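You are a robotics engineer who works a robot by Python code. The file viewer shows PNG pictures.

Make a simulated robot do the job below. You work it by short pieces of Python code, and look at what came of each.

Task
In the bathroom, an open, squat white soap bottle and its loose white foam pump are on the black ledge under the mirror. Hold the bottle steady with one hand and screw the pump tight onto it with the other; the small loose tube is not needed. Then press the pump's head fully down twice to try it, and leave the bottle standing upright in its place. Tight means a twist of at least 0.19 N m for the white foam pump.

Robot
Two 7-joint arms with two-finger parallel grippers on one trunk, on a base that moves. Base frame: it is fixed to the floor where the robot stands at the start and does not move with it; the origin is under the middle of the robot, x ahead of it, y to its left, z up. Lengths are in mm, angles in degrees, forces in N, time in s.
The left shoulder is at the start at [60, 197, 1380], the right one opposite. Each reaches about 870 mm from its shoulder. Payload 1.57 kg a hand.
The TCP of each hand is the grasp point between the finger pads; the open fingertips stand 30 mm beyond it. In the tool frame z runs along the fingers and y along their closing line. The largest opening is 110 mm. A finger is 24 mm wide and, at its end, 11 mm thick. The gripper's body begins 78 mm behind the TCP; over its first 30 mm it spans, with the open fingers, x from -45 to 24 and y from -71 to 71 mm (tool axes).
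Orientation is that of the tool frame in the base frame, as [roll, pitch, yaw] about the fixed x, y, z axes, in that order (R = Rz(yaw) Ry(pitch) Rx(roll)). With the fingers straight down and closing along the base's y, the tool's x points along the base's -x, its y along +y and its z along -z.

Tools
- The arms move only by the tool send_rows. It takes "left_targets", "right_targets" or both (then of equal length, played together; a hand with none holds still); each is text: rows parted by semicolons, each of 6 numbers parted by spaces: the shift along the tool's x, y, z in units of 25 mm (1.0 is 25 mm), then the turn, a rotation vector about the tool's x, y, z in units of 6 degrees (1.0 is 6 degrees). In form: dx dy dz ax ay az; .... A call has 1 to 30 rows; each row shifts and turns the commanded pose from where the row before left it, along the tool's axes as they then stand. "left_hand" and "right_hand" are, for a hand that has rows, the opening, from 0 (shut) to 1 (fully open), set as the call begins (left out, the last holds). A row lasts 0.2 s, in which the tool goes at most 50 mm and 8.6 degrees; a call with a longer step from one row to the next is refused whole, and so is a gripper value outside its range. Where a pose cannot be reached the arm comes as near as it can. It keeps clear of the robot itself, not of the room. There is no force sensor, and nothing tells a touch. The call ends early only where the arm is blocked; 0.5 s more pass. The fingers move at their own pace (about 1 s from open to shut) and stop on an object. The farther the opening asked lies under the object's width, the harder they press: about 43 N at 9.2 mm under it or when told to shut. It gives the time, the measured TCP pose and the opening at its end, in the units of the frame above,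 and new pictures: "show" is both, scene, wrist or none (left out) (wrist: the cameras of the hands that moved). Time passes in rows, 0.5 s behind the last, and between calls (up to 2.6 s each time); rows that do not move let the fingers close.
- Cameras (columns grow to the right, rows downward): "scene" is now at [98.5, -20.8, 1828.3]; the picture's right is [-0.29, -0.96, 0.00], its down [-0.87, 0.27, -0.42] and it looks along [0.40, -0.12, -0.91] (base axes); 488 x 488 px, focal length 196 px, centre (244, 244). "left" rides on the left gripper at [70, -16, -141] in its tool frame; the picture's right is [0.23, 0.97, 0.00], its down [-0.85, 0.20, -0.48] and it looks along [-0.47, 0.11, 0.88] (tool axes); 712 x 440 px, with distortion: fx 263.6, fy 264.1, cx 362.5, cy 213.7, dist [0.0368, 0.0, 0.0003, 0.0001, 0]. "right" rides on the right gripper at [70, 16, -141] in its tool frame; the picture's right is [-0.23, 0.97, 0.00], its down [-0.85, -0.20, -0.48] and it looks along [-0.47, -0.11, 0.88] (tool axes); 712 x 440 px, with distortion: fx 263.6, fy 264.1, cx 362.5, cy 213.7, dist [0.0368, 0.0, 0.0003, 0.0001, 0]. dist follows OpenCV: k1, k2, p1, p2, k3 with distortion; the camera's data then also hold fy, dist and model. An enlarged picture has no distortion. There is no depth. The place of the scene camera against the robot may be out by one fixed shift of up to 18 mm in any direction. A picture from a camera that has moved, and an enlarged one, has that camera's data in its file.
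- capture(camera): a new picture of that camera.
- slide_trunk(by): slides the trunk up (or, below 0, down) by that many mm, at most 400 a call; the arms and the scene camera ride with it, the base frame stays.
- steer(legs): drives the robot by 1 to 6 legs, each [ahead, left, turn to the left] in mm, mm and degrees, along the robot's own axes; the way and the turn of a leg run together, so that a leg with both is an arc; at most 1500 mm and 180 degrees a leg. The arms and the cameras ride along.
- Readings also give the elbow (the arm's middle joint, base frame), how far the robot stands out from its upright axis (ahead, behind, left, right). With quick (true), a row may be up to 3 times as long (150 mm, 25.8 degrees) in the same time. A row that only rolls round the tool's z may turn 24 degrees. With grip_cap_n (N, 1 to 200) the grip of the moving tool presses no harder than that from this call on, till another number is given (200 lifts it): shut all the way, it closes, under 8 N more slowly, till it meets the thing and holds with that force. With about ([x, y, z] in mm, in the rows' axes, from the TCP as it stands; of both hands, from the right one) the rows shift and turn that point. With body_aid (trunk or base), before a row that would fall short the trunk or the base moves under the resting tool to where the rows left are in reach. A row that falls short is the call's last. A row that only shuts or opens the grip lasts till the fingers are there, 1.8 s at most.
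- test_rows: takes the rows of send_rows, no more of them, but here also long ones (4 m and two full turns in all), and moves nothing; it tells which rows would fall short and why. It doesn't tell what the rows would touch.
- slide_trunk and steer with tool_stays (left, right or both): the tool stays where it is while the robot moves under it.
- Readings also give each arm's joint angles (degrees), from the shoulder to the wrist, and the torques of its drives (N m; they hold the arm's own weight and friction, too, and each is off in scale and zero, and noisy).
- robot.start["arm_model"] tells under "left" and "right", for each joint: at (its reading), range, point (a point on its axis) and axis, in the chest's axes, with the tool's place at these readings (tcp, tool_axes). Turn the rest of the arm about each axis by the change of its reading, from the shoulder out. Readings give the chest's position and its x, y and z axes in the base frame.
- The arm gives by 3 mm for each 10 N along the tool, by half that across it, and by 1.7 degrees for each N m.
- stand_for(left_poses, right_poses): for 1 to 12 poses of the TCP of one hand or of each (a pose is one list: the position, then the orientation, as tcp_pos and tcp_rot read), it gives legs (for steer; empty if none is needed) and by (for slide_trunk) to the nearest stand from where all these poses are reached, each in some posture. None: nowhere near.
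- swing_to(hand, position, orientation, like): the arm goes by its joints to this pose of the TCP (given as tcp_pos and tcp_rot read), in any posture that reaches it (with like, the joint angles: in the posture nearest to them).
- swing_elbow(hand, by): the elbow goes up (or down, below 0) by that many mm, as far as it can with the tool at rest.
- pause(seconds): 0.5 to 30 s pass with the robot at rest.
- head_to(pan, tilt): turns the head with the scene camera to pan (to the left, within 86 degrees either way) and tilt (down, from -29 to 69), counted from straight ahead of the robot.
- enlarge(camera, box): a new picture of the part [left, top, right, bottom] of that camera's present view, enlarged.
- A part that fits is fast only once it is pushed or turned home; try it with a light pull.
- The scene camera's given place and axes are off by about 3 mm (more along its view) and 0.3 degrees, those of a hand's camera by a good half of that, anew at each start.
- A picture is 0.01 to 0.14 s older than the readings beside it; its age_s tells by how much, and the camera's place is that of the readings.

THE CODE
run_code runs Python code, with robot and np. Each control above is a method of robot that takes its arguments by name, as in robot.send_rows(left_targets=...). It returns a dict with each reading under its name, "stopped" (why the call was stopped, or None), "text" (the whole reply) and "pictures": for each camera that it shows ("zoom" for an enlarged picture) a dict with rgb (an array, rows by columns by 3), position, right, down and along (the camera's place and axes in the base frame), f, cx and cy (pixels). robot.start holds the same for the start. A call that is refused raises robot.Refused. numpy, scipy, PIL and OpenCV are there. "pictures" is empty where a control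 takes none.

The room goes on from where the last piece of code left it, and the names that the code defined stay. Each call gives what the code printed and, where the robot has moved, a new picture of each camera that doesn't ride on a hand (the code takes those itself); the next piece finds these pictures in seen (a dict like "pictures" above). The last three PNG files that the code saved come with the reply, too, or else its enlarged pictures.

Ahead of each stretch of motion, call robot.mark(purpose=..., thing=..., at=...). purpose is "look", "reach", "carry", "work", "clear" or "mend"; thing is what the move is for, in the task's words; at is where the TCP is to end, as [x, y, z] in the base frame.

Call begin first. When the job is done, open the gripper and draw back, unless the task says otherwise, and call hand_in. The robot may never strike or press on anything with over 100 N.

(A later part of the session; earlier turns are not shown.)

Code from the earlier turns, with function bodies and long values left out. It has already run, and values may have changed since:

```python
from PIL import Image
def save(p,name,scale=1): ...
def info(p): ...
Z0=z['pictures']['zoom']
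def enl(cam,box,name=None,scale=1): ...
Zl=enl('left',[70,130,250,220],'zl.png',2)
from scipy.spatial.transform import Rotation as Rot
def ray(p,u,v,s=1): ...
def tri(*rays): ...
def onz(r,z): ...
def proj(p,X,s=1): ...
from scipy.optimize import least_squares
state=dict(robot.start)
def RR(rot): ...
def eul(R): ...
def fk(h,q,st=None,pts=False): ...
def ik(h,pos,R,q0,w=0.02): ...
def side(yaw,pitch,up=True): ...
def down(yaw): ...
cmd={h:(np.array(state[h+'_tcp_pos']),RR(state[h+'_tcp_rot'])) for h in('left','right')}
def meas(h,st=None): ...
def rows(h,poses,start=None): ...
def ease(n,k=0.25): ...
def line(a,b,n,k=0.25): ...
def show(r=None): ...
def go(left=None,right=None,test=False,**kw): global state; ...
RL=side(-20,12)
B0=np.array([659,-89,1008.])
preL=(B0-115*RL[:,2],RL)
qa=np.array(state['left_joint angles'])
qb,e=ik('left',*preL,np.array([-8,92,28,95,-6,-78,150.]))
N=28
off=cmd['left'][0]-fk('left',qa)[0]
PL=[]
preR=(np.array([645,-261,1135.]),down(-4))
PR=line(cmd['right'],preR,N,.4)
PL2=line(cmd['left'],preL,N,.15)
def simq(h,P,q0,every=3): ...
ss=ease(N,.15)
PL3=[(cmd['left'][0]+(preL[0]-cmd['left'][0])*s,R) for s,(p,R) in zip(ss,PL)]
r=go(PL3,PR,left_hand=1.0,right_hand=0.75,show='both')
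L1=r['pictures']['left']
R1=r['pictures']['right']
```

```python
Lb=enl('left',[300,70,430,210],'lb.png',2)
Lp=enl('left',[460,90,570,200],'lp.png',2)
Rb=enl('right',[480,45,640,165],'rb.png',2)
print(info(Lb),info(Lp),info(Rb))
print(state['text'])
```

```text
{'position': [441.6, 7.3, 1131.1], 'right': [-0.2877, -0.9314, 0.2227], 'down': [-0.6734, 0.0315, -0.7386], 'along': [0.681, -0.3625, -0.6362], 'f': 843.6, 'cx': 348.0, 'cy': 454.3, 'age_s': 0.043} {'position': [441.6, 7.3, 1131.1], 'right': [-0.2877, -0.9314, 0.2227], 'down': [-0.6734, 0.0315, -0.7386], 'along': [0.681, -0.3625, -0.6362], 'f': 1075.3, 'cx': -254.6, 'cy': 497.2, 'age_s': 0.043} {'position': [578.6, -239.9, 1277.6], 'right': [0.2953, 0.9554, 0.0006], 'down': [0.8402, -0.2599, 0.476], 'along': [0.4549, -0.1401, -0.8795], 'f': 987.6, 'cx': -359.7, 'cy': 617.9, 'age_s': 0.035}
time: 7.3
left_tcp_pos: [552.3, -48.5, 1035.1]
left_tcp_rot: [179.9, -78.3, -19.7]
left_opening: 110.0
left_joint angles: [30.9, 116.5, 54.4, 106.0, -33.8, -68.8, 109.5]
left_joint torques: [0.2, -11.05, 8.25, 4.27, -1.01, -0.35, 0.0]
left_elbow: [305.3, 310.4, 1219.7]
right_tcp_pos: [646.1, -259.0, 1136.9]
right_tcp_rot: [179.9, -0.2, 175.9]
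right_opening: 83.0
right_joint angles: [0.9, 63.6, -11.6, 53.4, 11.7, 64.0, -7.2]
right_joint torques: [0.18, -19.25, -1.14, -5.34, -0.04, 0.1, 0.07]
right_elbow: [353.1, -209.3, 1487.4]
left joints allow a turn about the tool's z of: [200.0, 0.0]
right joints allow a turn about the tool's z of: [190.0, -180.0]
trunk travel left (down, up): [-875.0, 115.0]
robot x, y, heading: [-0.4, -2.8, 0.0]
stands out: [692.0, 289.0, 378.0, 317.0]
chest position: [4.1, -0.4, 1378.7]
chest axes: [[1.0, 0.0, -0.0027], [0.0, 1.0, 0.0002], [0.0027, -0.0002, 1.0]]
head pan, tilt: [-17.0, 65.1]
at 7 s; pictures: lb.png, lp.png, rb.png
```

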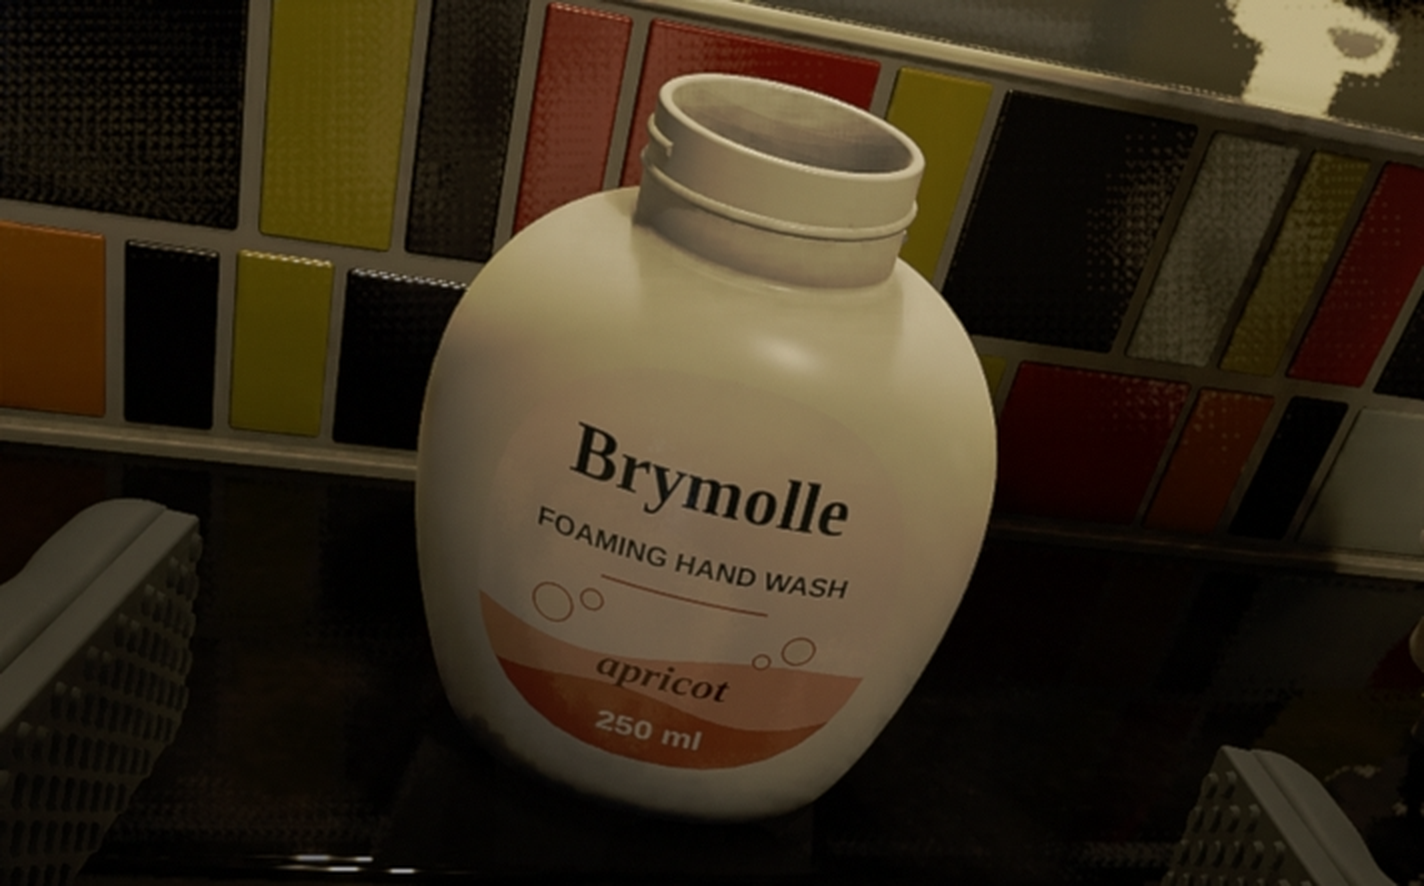

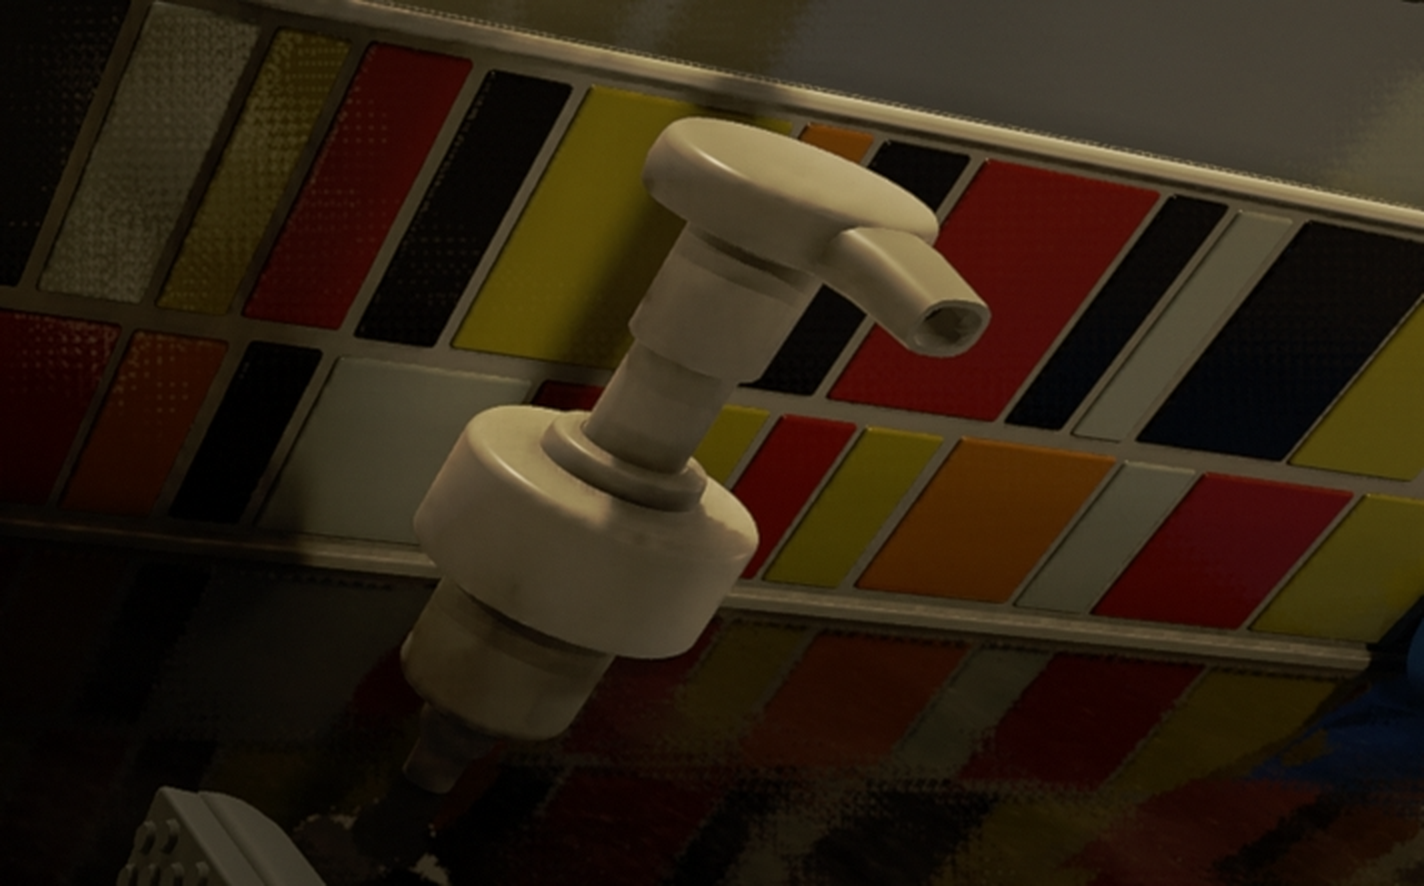

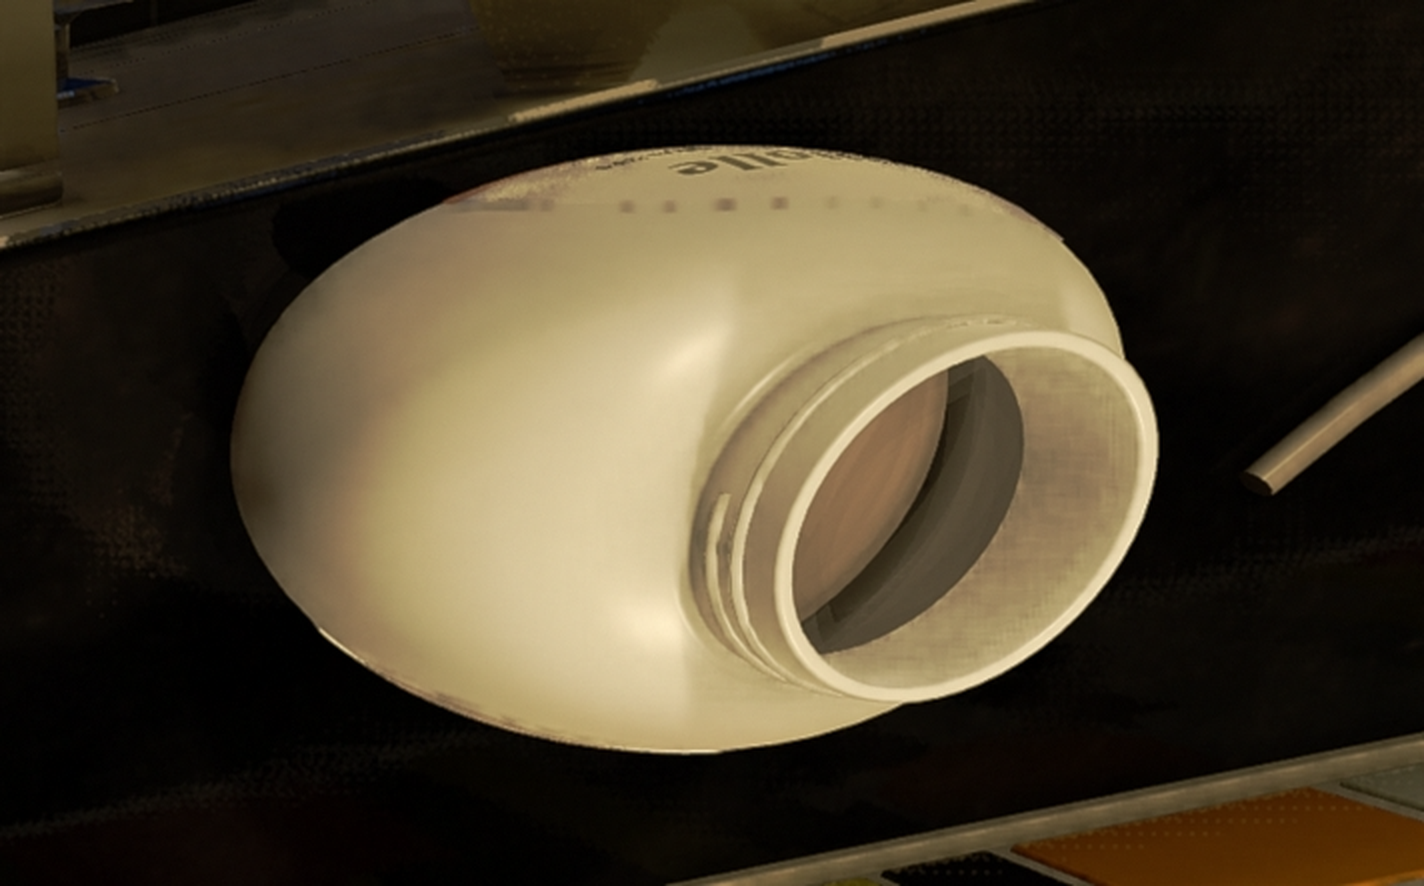

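```python
Rp=enl('right',[325,125,410,210],'rp.png',2)
Sp=enl('scene',[200,150,300,270],'sp.png',2)
print(info(Rp),info(Sp))
```

```text
{'position': [578.6, -239.9, 1277.6], 'right': [0.2953, 0.9554, 0.0006], 'down': [0.8402, -0.2599, 0.476], 'along': [0.4549, -0.1401, -0.8795], 'f': 1380.9, 'cx': 329.8, 'cy': 461.8, 'age_s': 0.035} {'position': [100.1, -20.4, 1828.4], 'right': [-0.2929, -0.9562, 0.0006], 'down': [-0.8687, 0.2658, -0.418], 'along': [0.3996, -0.1229, -0.9084], 'f': 797.9, 'cx': 219.6, 'cy': 382.3, 'age_s': 0.038}
at 7 s; pictures: rp.png, sp.png
```

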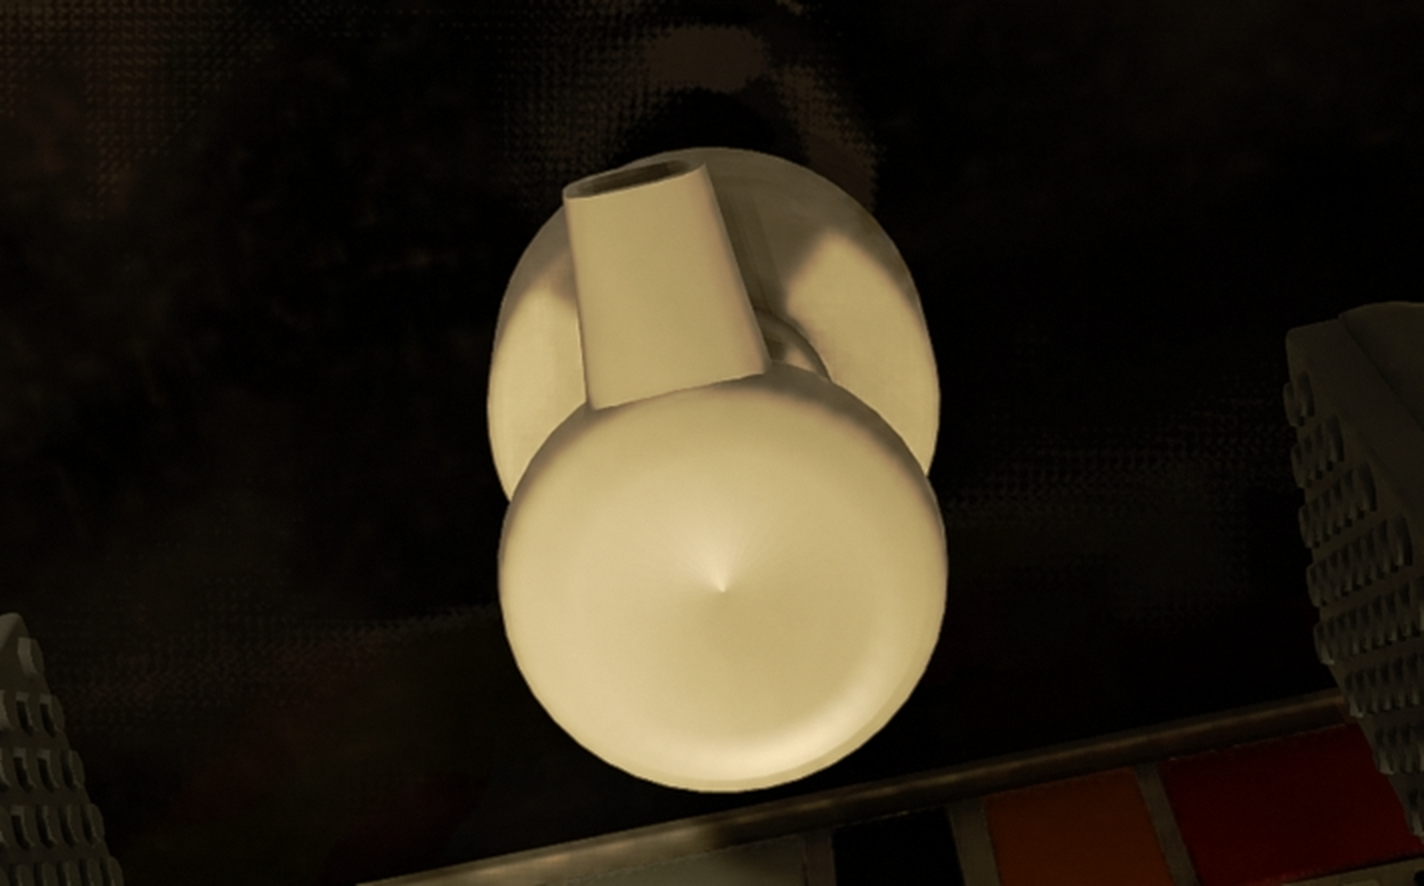

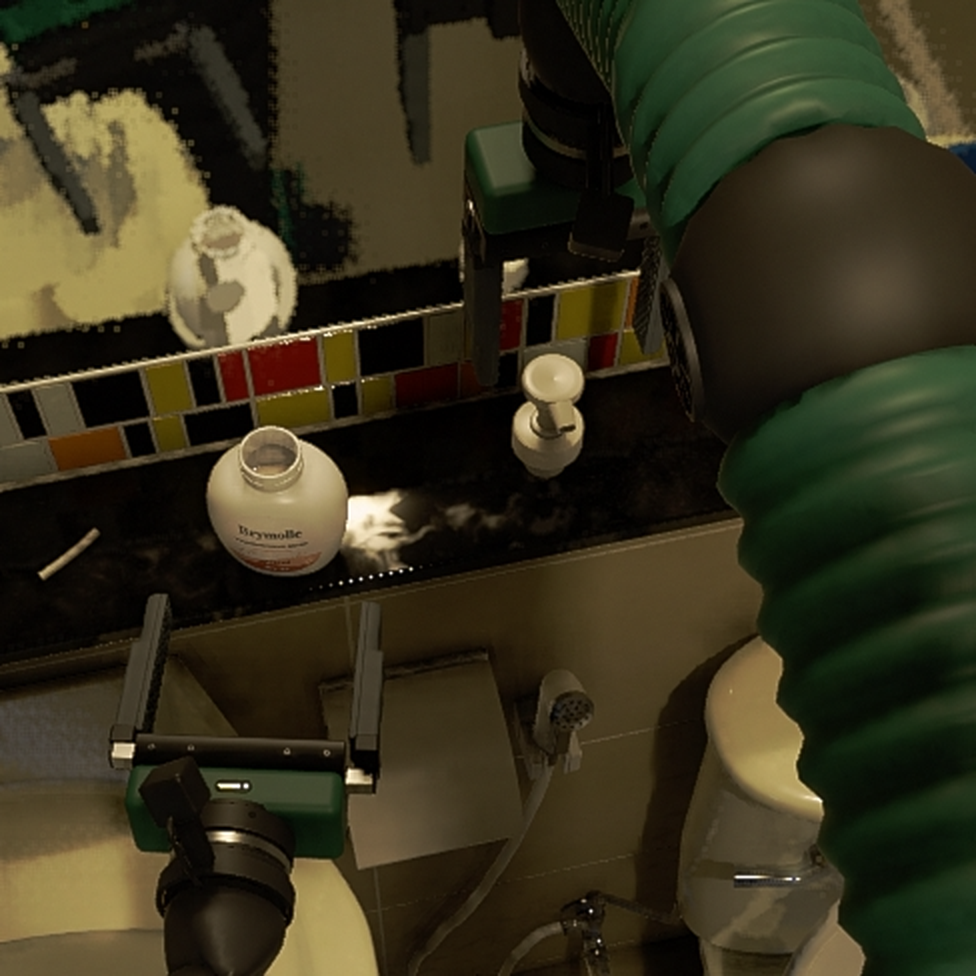

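```python
from PIL import ImageDraw
def circ(c,r,R=np.eye(3),n=180,b=None):
    t=np.linspace(0,2*np.pi,n);return np.array(c)+(np.stack([r*np.cos(t),(b or r)*np.sin(t),0*t],1))@R.T
def overlay(p,curves,name,s=2,gain=1.0):
    im=Image.fromarray(np.clip(p['rgb'].astype(float)*gain,0,255).astype('uint8'));im=im.resize((int(im.width*s),int(im.height*s)),Image.LANCZOS);d=ImageDraw.Draw(im)
    cols=['red','cyan','lime','magenta','yellow','orange','blue']
    for i,c in enumerate(curves):
        for u,v in proj(p,c,s): d.ellipse([u-1,v-1,u+1,v+1],fill=cols[i%7])
    im.save(name)
def cres(p,pts,c,r,s=2,R=np.eye(3)):
    uv=proj(p,circ(c,r,R,720),s);pts=np.array(pts,float);out=[]
    for q in pts:
        i=np.argmin(((uv[:-1]-q)**2).sum(1));t=uv[i+1]-uv[i];t/=np.linalg.norm(t);d=q-uv[i];out.append(t[0]*d[1]-t[1]*d[0])
    return np.array(out)
nL=[(669,95),(700,80),(760,85),(830,104),(885,133),(912,163),(880,173),(810,165),(740,142),(690,117)]
nR=[(791,575),(810,500),(870,420),(950,365),(1030,346),(1100,368),(1140,440),(1125,520),(1070,603),(990,663),(900,688),(830,668)]
s=least_squares(lambda x:np.r_[cres(Lb,nL,x[:3],x[3]),cres(Rb,nR,x[:3],x[3])],[659,-89,1060,17]);print('neck inner',s.x,s.fun);neck=s.x
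print('spout tip',*tri(ray(Lp,952,328,2),ray(Rp,635,180,2)),*tri(ray(Lp,952,328,2),ray(Rp,635,180,2),ray(Zl,211,298,2)))
print('head centre',*tri(ray(Lp,805,177,2),ray(Rp,722,588,2)))
print('nub',*tri(ray(Lp,428,778,2),ray(Zl,585,312,2)))
for n,a,b in [('B',(570,467),None)]: pass
print('e of Brymolle',*tri(ray(Lb,833,524,2),ray(Rb,697,169,2)))
print('tube',*tri(ray(L1,360,237,1.5),ray(R1,958,162,1.5)),*tri(ray(L1,284,252,1.5),ray(R1,1039,106,1.5)))
overlay(Lb,[circ(neck[:3],neck[3]),circ(neck[:3],neck[3]+1.6)],'a.png')
overlay(Rb,[circ(neck[:3],neck[3]),circ(neck[:3],neck[3]+1.6)],'b.png')
```

```text
neck inner [ 658.55  -87.73 1069.03   16.26] [-0.05 -1.87 -2.14 -1.92 -3.85  4.94  1.08 -0.88 -3.11 -2.46 -1.44 -0.53 -1.38 -0.54  0.25 -0.28  1.82  0.36 -0.23 -0.21  1.04  0.9 ]
spout tip [ 625.62 -257.16 1063.76] [1.0, 1.0] [ 624.8  -257.16 1063.62] [0.4, 1.8, 1.5]
head centre [ 657.89 -259.64 1069.14] [0.7, 0.7]
nub [ 655.11 -257.49  971.81] [0.4, 0.4]
e of Brymolle [ 624.12  -91.91 1030.75] [0.9, 0.9]
tube [701.41  23.9  972.45] [0.3, 0.3] [680.03  64.38 972.53] [0.2, 0.2]
at 7 s; pictures: a.png, b.png
```

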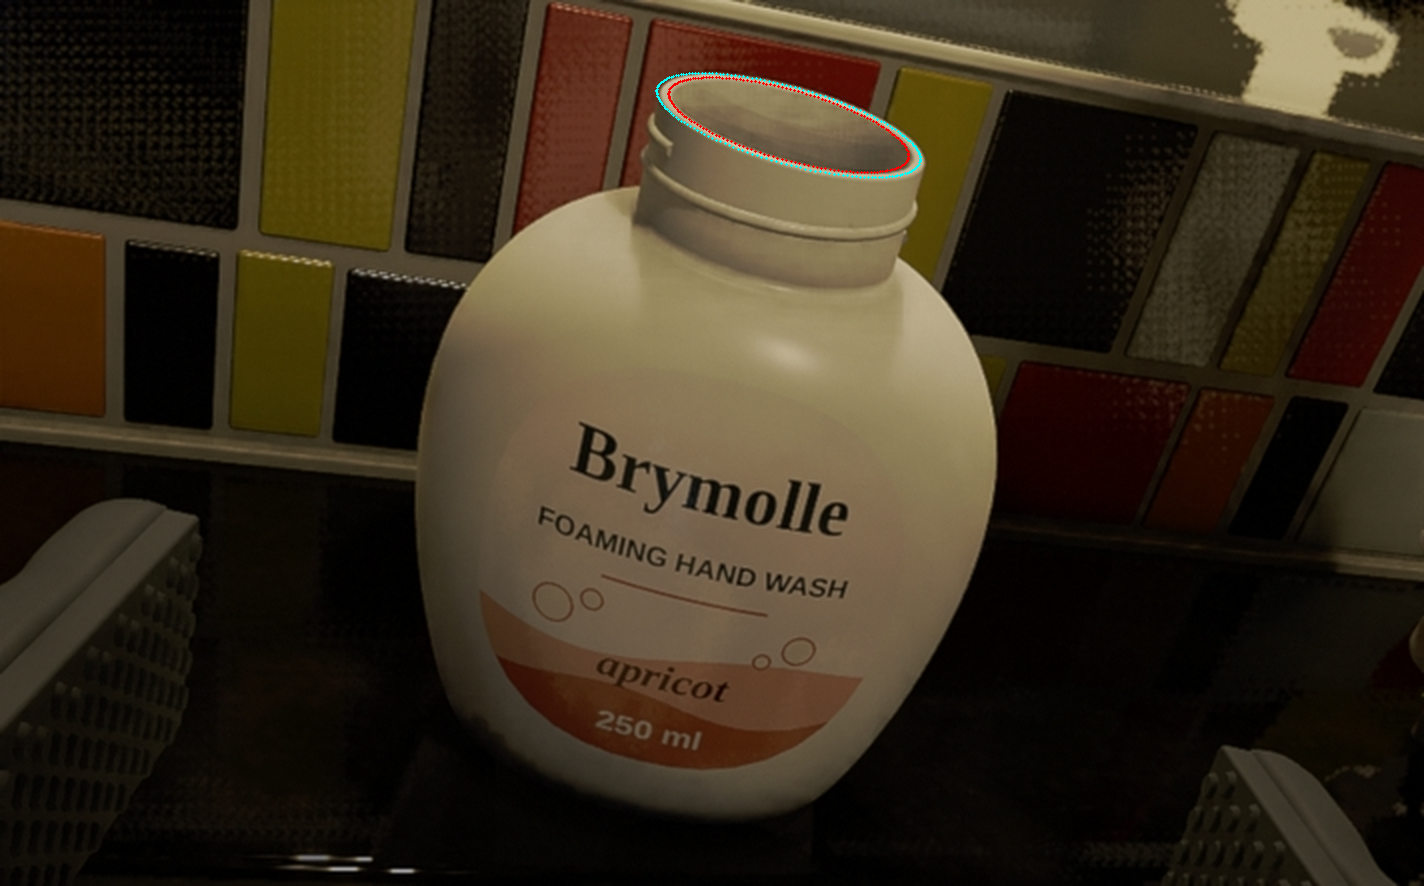

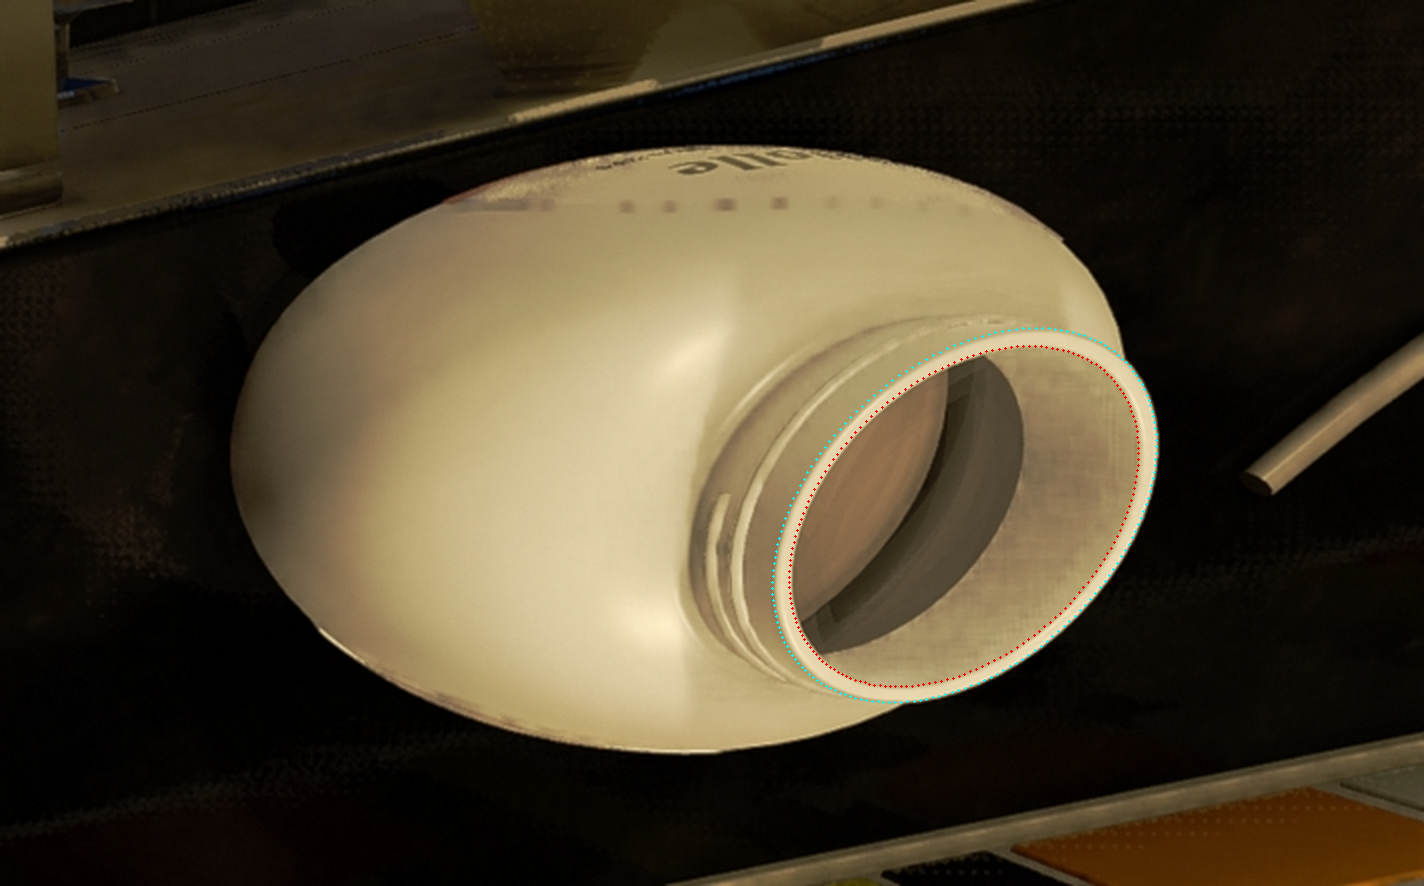

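```python
cbL=[(416,526),(450,572),(520,620),(590,648),(650,658),(688,650)]
cbR=[(720,148),(800,170),(880,240),(560,210),(530,245)]
chL=[(402,658),(440,706),(490,733),(540,740),(568,727)]
hR=[(500,570),(947,570),(722,792),(560,724),(880,730)]
hL=[(645,178),(660,200),(937,234)]
def f(x):
    c=x[:2]
    return np.r_[cres(Lp,cbL,[*c,x[2]],x[3]),cres(Rp,cbR,[*c,x[2]],x[3]),cres(Lp,chL,[*c,x[4]],x[5]),cres(Rp,hR,[*c,x[6]],x[7]),cres(Lp,hL,[*c,x[6]],x[7])]
s=least_squares(f,[657,-259,1005,21,985,14,1064,17.5]);print(s.x,s.fun);pm=s.x
c=pm[:2]
cur=[circ([*c,pm[2]],pm[3]),circ([*c,pm[2]+18],pm[3]),circ([*c,pm[4]],pm[5]),circ([*c,pm[6]],pm[7]),circ([*c,970],3.5),circ([*c,1044],10.5),circ([*c,1030],11.5)]
overlay(Lp,cur,'a.png',gain=1.6);overlay(Rp,cur,'b.png')
# body
sL=[(520,232),(440,340),(416,480),(425,610),(455,715),(560,785),(720,820),(810,803),(900,710),(965,590),(997,460),(965,330)]
sR=[(232,455),(280,320),(450,200),(600,157),(760,146),(920,168),(1060,238),(1115,325),(320,630),(500,725),(680,753),(850,724)]
from scipy.spatial import ConvexHull
from scipy.interpolate import PchipInterpolator
zs=np.array([971,985,1005,1022,1038,1048])
def body(x):
    Rz=Rot.from_euler('z',x[0],degrees=True).as_matrix();zz=np.linspace(971,1048,30);a=PchipInterpolator(zs,x[2:])(zz)
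    return np.concatenate([circ([*neck[:2],z],A*x[1],Rz,90,A) for z,A in zip(zz,a)])
def hres(p,pts,X,s=2):
    h=ConvexHull(proj(p,X,s));return (np.c_[np.array(pts,float),np.ones(len(pts))]@h.equations.T).max(1)
s=least_squares(lambda x:np.r_[hres(Lb,sL,body(x)),hres(Rb,sR,body(x)),.3*np.diff(x[2:-1],2)],[-20,.75,32,38,42,43,38,28],diff_step=1e-3);print(s.x,s.fun);bd=s.x
```

```text
[ 658.56 -259.51 1007.59   21.15  987.75   14.15 1064.97   19.28] [ -5.2   -4.5   -0.     2.48   4.91  10.17   0.86  -1.1   -3.04  -1.33  -0.51  -8.91   0.56   4.39   3.07   2.35 -17.37  -6.62   8.55  -2.75   6.43
   8.26  17.34  22.22]
[-22.48   0.78  31.59  37.53  42.26  42.65  40.1   30.29] [-5.17 -5.41 -1.92  0.1   2.99 -7.27 -3.47  6.26  6.79  5.63 -1.58  3.32 -2.59 -1.85 -2.08 -1.52  0.96  2.1   3.9  -1.56 -0.08 -0.57 -1.24 -0.13
 -0.36 -1.31 -0.88]
at 7 s; pictures: a.png, b.png
```

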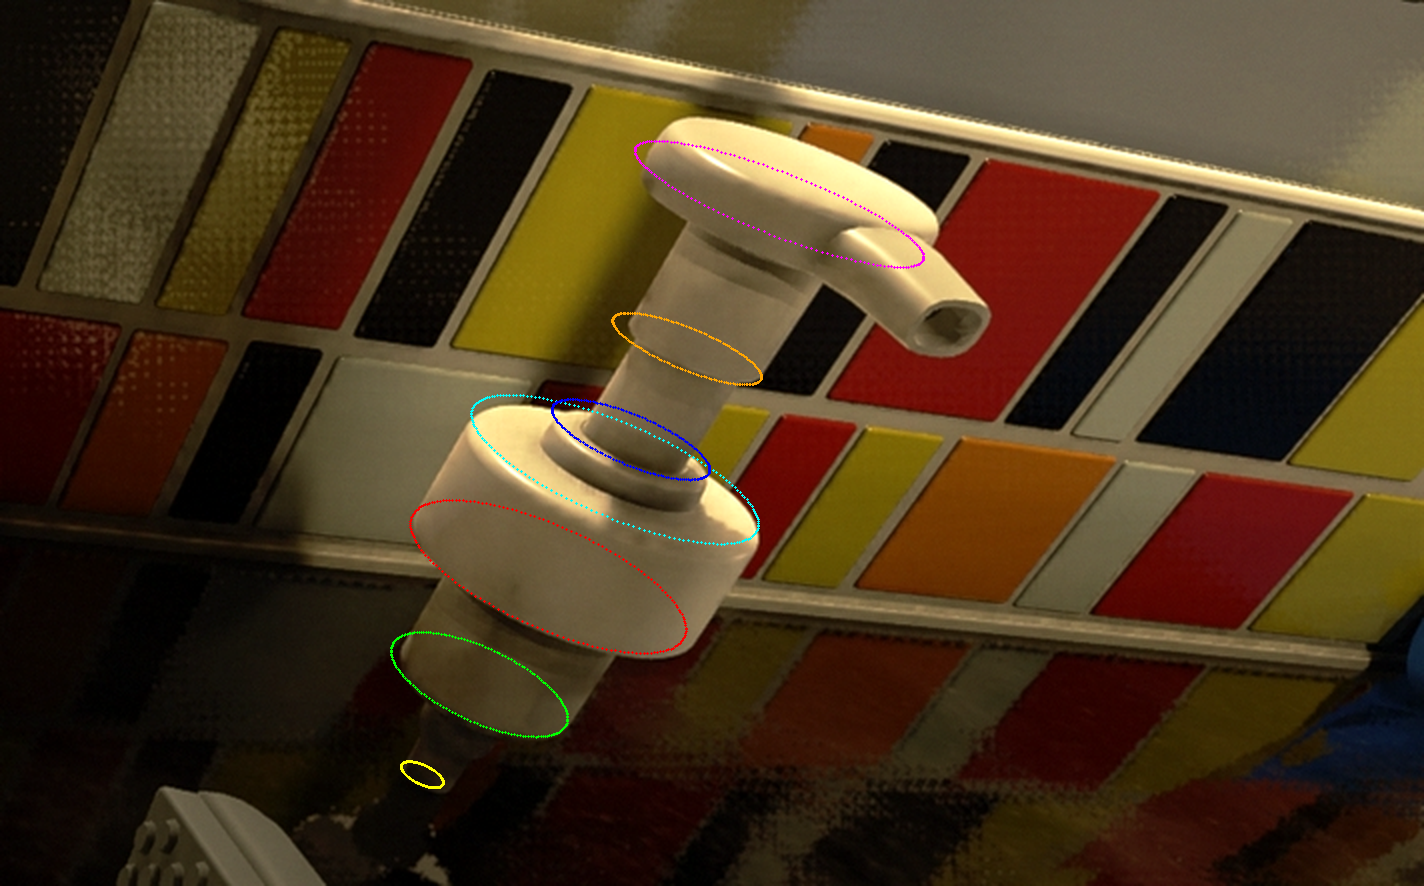

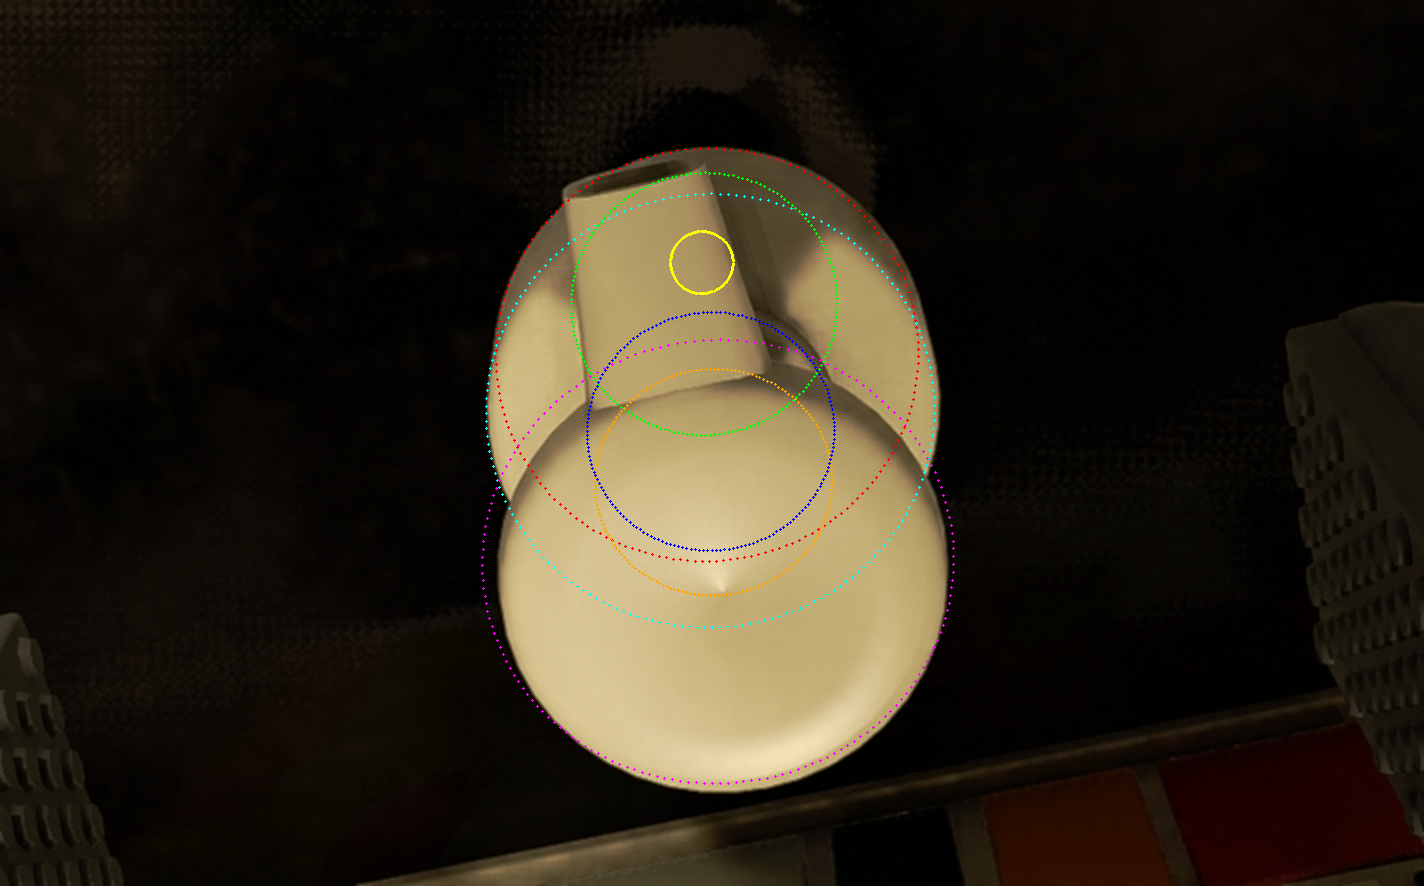

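```python
def sync(*hs):
    for h in hs or ('left','right'): cmd[h]=meas(h)
sync()
RL=side(-22,12);GL=(np.array([658.5,-87.7,1014.]),RL)
GR=(np.array([658.3,-259.4,1038.]),down(-4))
PL=line(cmd['left'],GL,10,.35);PR=line(cmd['right'],GR,10,.35)
robot.mark(purpose='reach',thing='soap bottle (left hand) and foam pump collar (right hand)',at=GL[0].tolist())
r=go(PL,PR,left_hand=1.0,right_hand=0.56,show='wrist');show()
L2=r['pictures']['left'];R2=r['pictures']['right'];save(L2,'l1.png',1.5)
Rp2=enl('right',[270,120,470,290],'rp.png',2)
Lp2=enl('left',[480,20,712,220],'lp.png',2)
```

```text
t 9.8 stopped None
left [658.4, -88.3, 1012.2] [-180.0, -78.0, -21.9] open 110.0 
   q [15.3, 114.3, 61.0, 77.5, -30.8, -52.1, 120.7] tau [0.42, -15.25, 8.31, 2.02, -0.75, -0.56, -0.05] 
   cmd [ 658.5  -87.7 1014. ] [180. -78. -22.]
right [656.2, -260.5, 1037.6] [180.0, 0.2, 176.0] open 61.8 
   q [2.2, 78.3, -10.6, 42.5, 12.0, 59.6, -6.4] tau [-0.2, -20.73, -0.79, -4.99, 0.0, -0.08, -0.01] 
   cmd [ 658.3 -259.4 1038. ] [180.   0. 176.]
at 10 s; pictures: scene, l1.png, rp.png, lp.png
```

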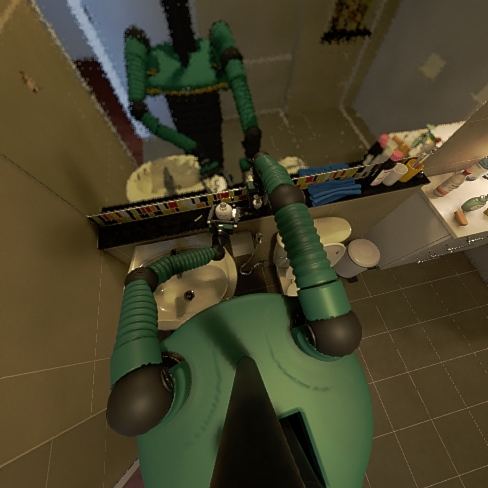

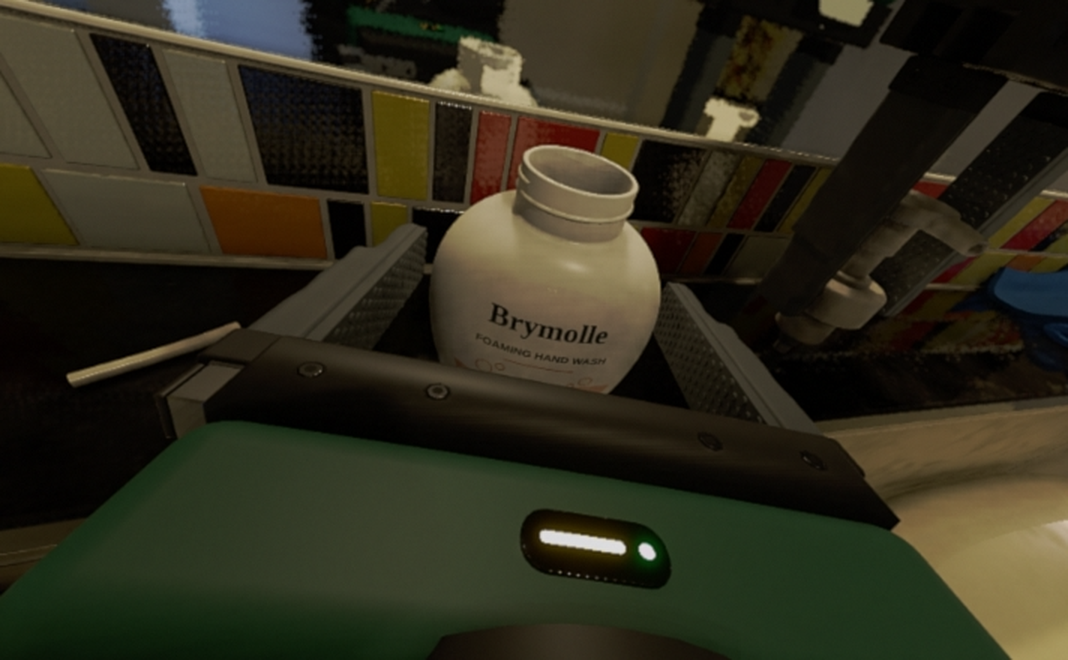

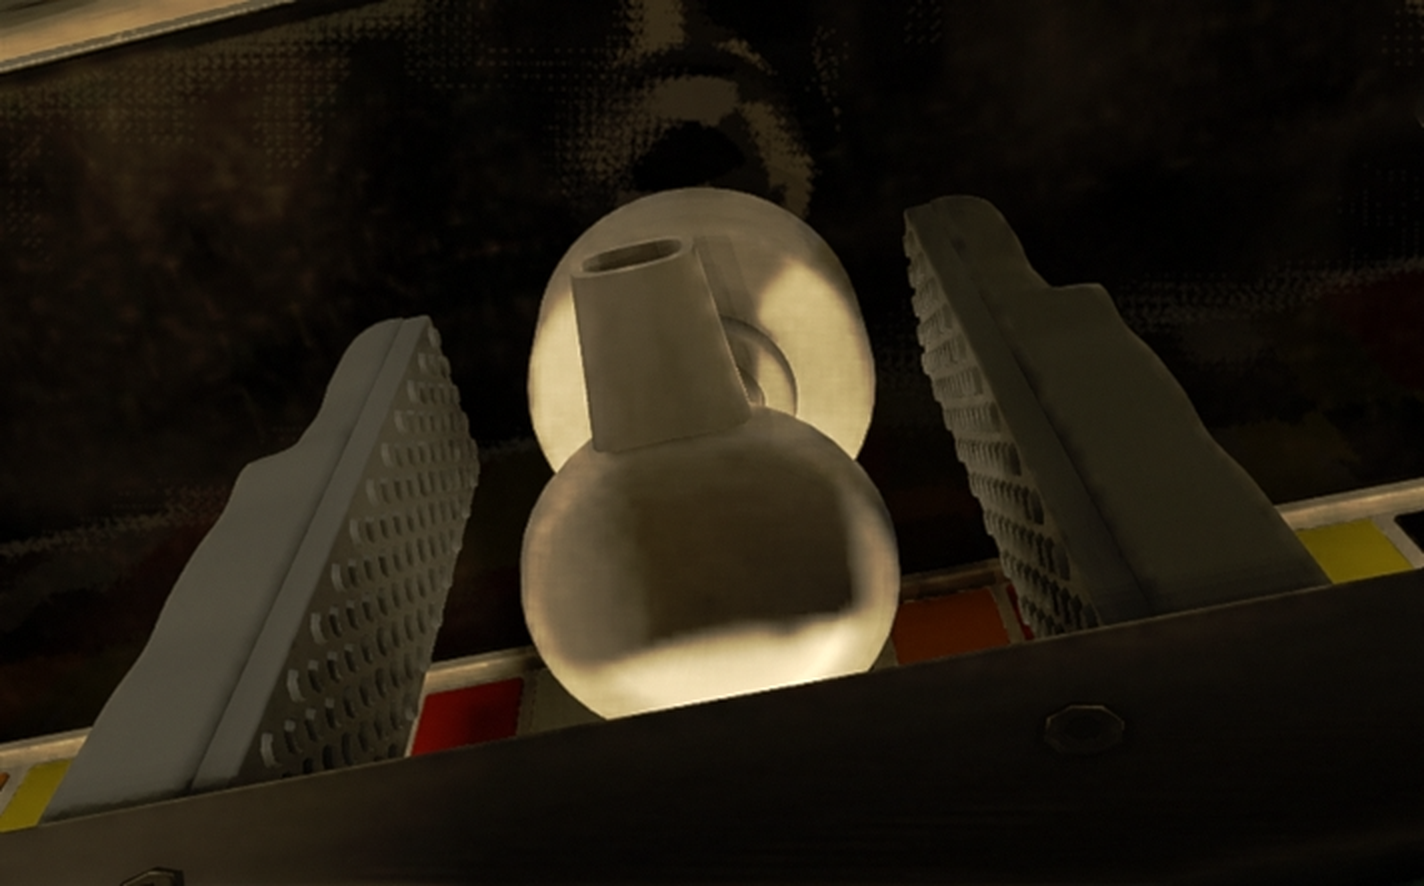

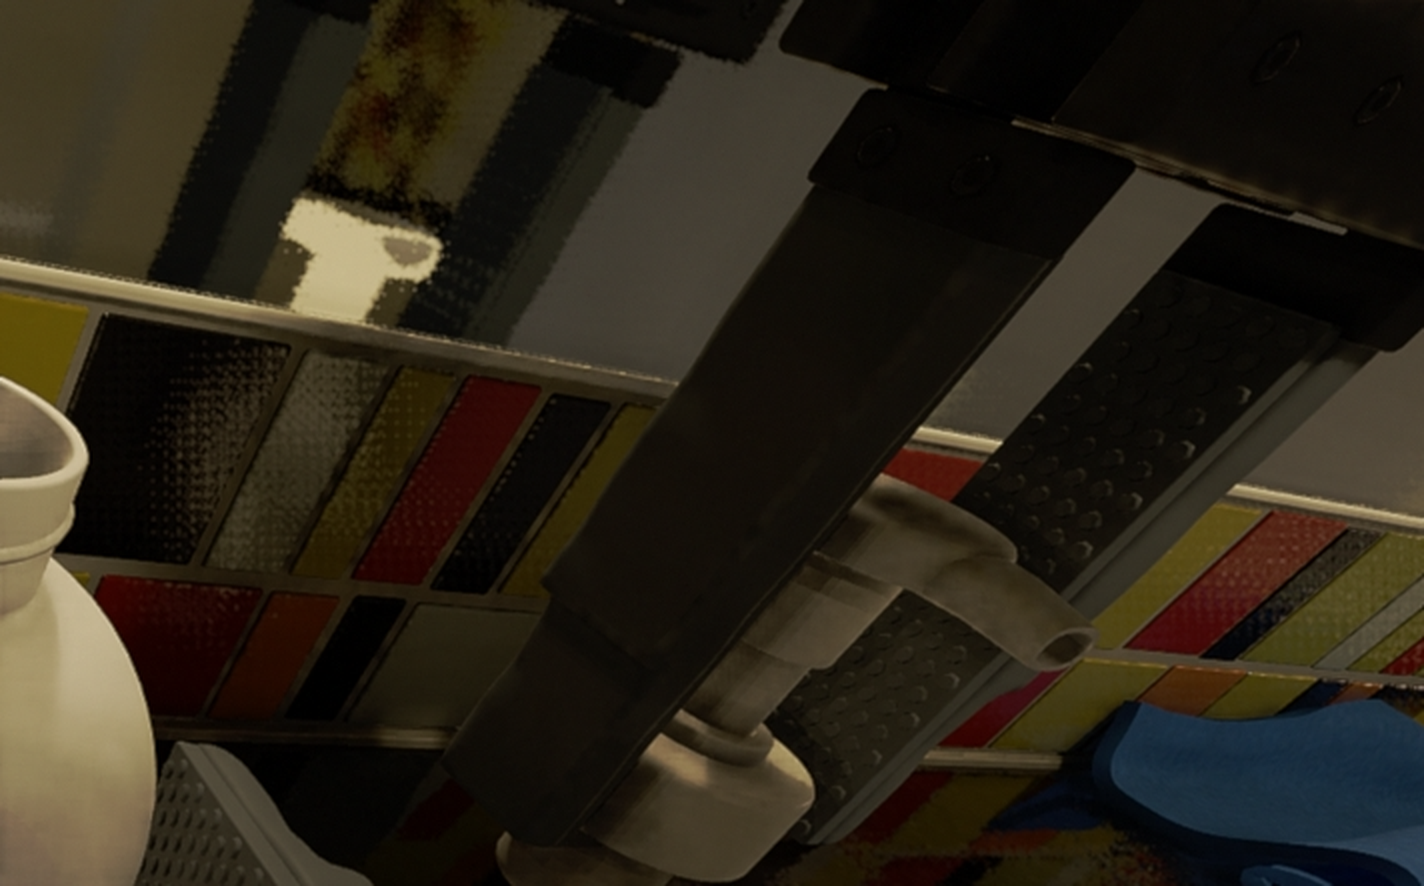

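```python
pR,RR_=meas('right');pL,RL_=meas('left')
cb=[(700,188),(620,205),(560,262),(780,207),(840,270)]
ct=[(528,385),(875,385),(540,440),(868,435)]
s=least_squares(lambda x:np.r_[cres(Rp2,cb,[*x[:2],1007.5],x[2]),cres(Rp2,ct,[*x[:2],1023],x[2])],[658,-259,21.3]);print(s.x,s.fun)
cc=np.array([*s.x[:2],1007.5]);print('collar bottom in tool',RR_.T@(cc-pR))
def fing(p,R,w):
    out=[]
    for sg in(1,-1):
        t=np.linspace(0,1,40)[:,None]
        P=np.array([[12,sg*w/2,-60],[12,sg*w/2,30],[-12,sg*w/2,30],[-12,sg*w/2,-60]])
        out.append(np.concatenate([P[i]+(P[i+1]-P[i])*t for i in range(3)])@R.T+p)
    return np.concatenate(out)
overlay(Rp2,[circ(cc,s.x[2]),circ(cc+[0,0,15.5],s.x[2]),fing(pR,RR_,61.8)],'a.png',gain=1.5)
Lb2=enl('left',[250,80,480,280])
overlay(Lb2,[circ(neck[:3],neck[3]),circ(neck[:3],neck[3]+1.6),fing(pL,RL_,110),circ([*neck[:2],1015],33.3,Rot.from_euler('z',-22.5,degrees=True).as_matrix(),b=42.7)],'b.png',gain=1.3)
overlay(Lp2,[circ(cc,s.x[2]),circ(cc+[0,0,15.5],s.x[2]),fing(pR,RR_,61.8)],'c.png',gain=2)
```

```text
[ 657.98 -257.56   21.57] [-0.49  2.25  0.64  0.04 -3.25 -0.29  0.06 -1.58  2.65]
collar bottom in tool [-1.47  3.05 30.11]
at 10 s; pictures: a.png, b.png, c.png
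```

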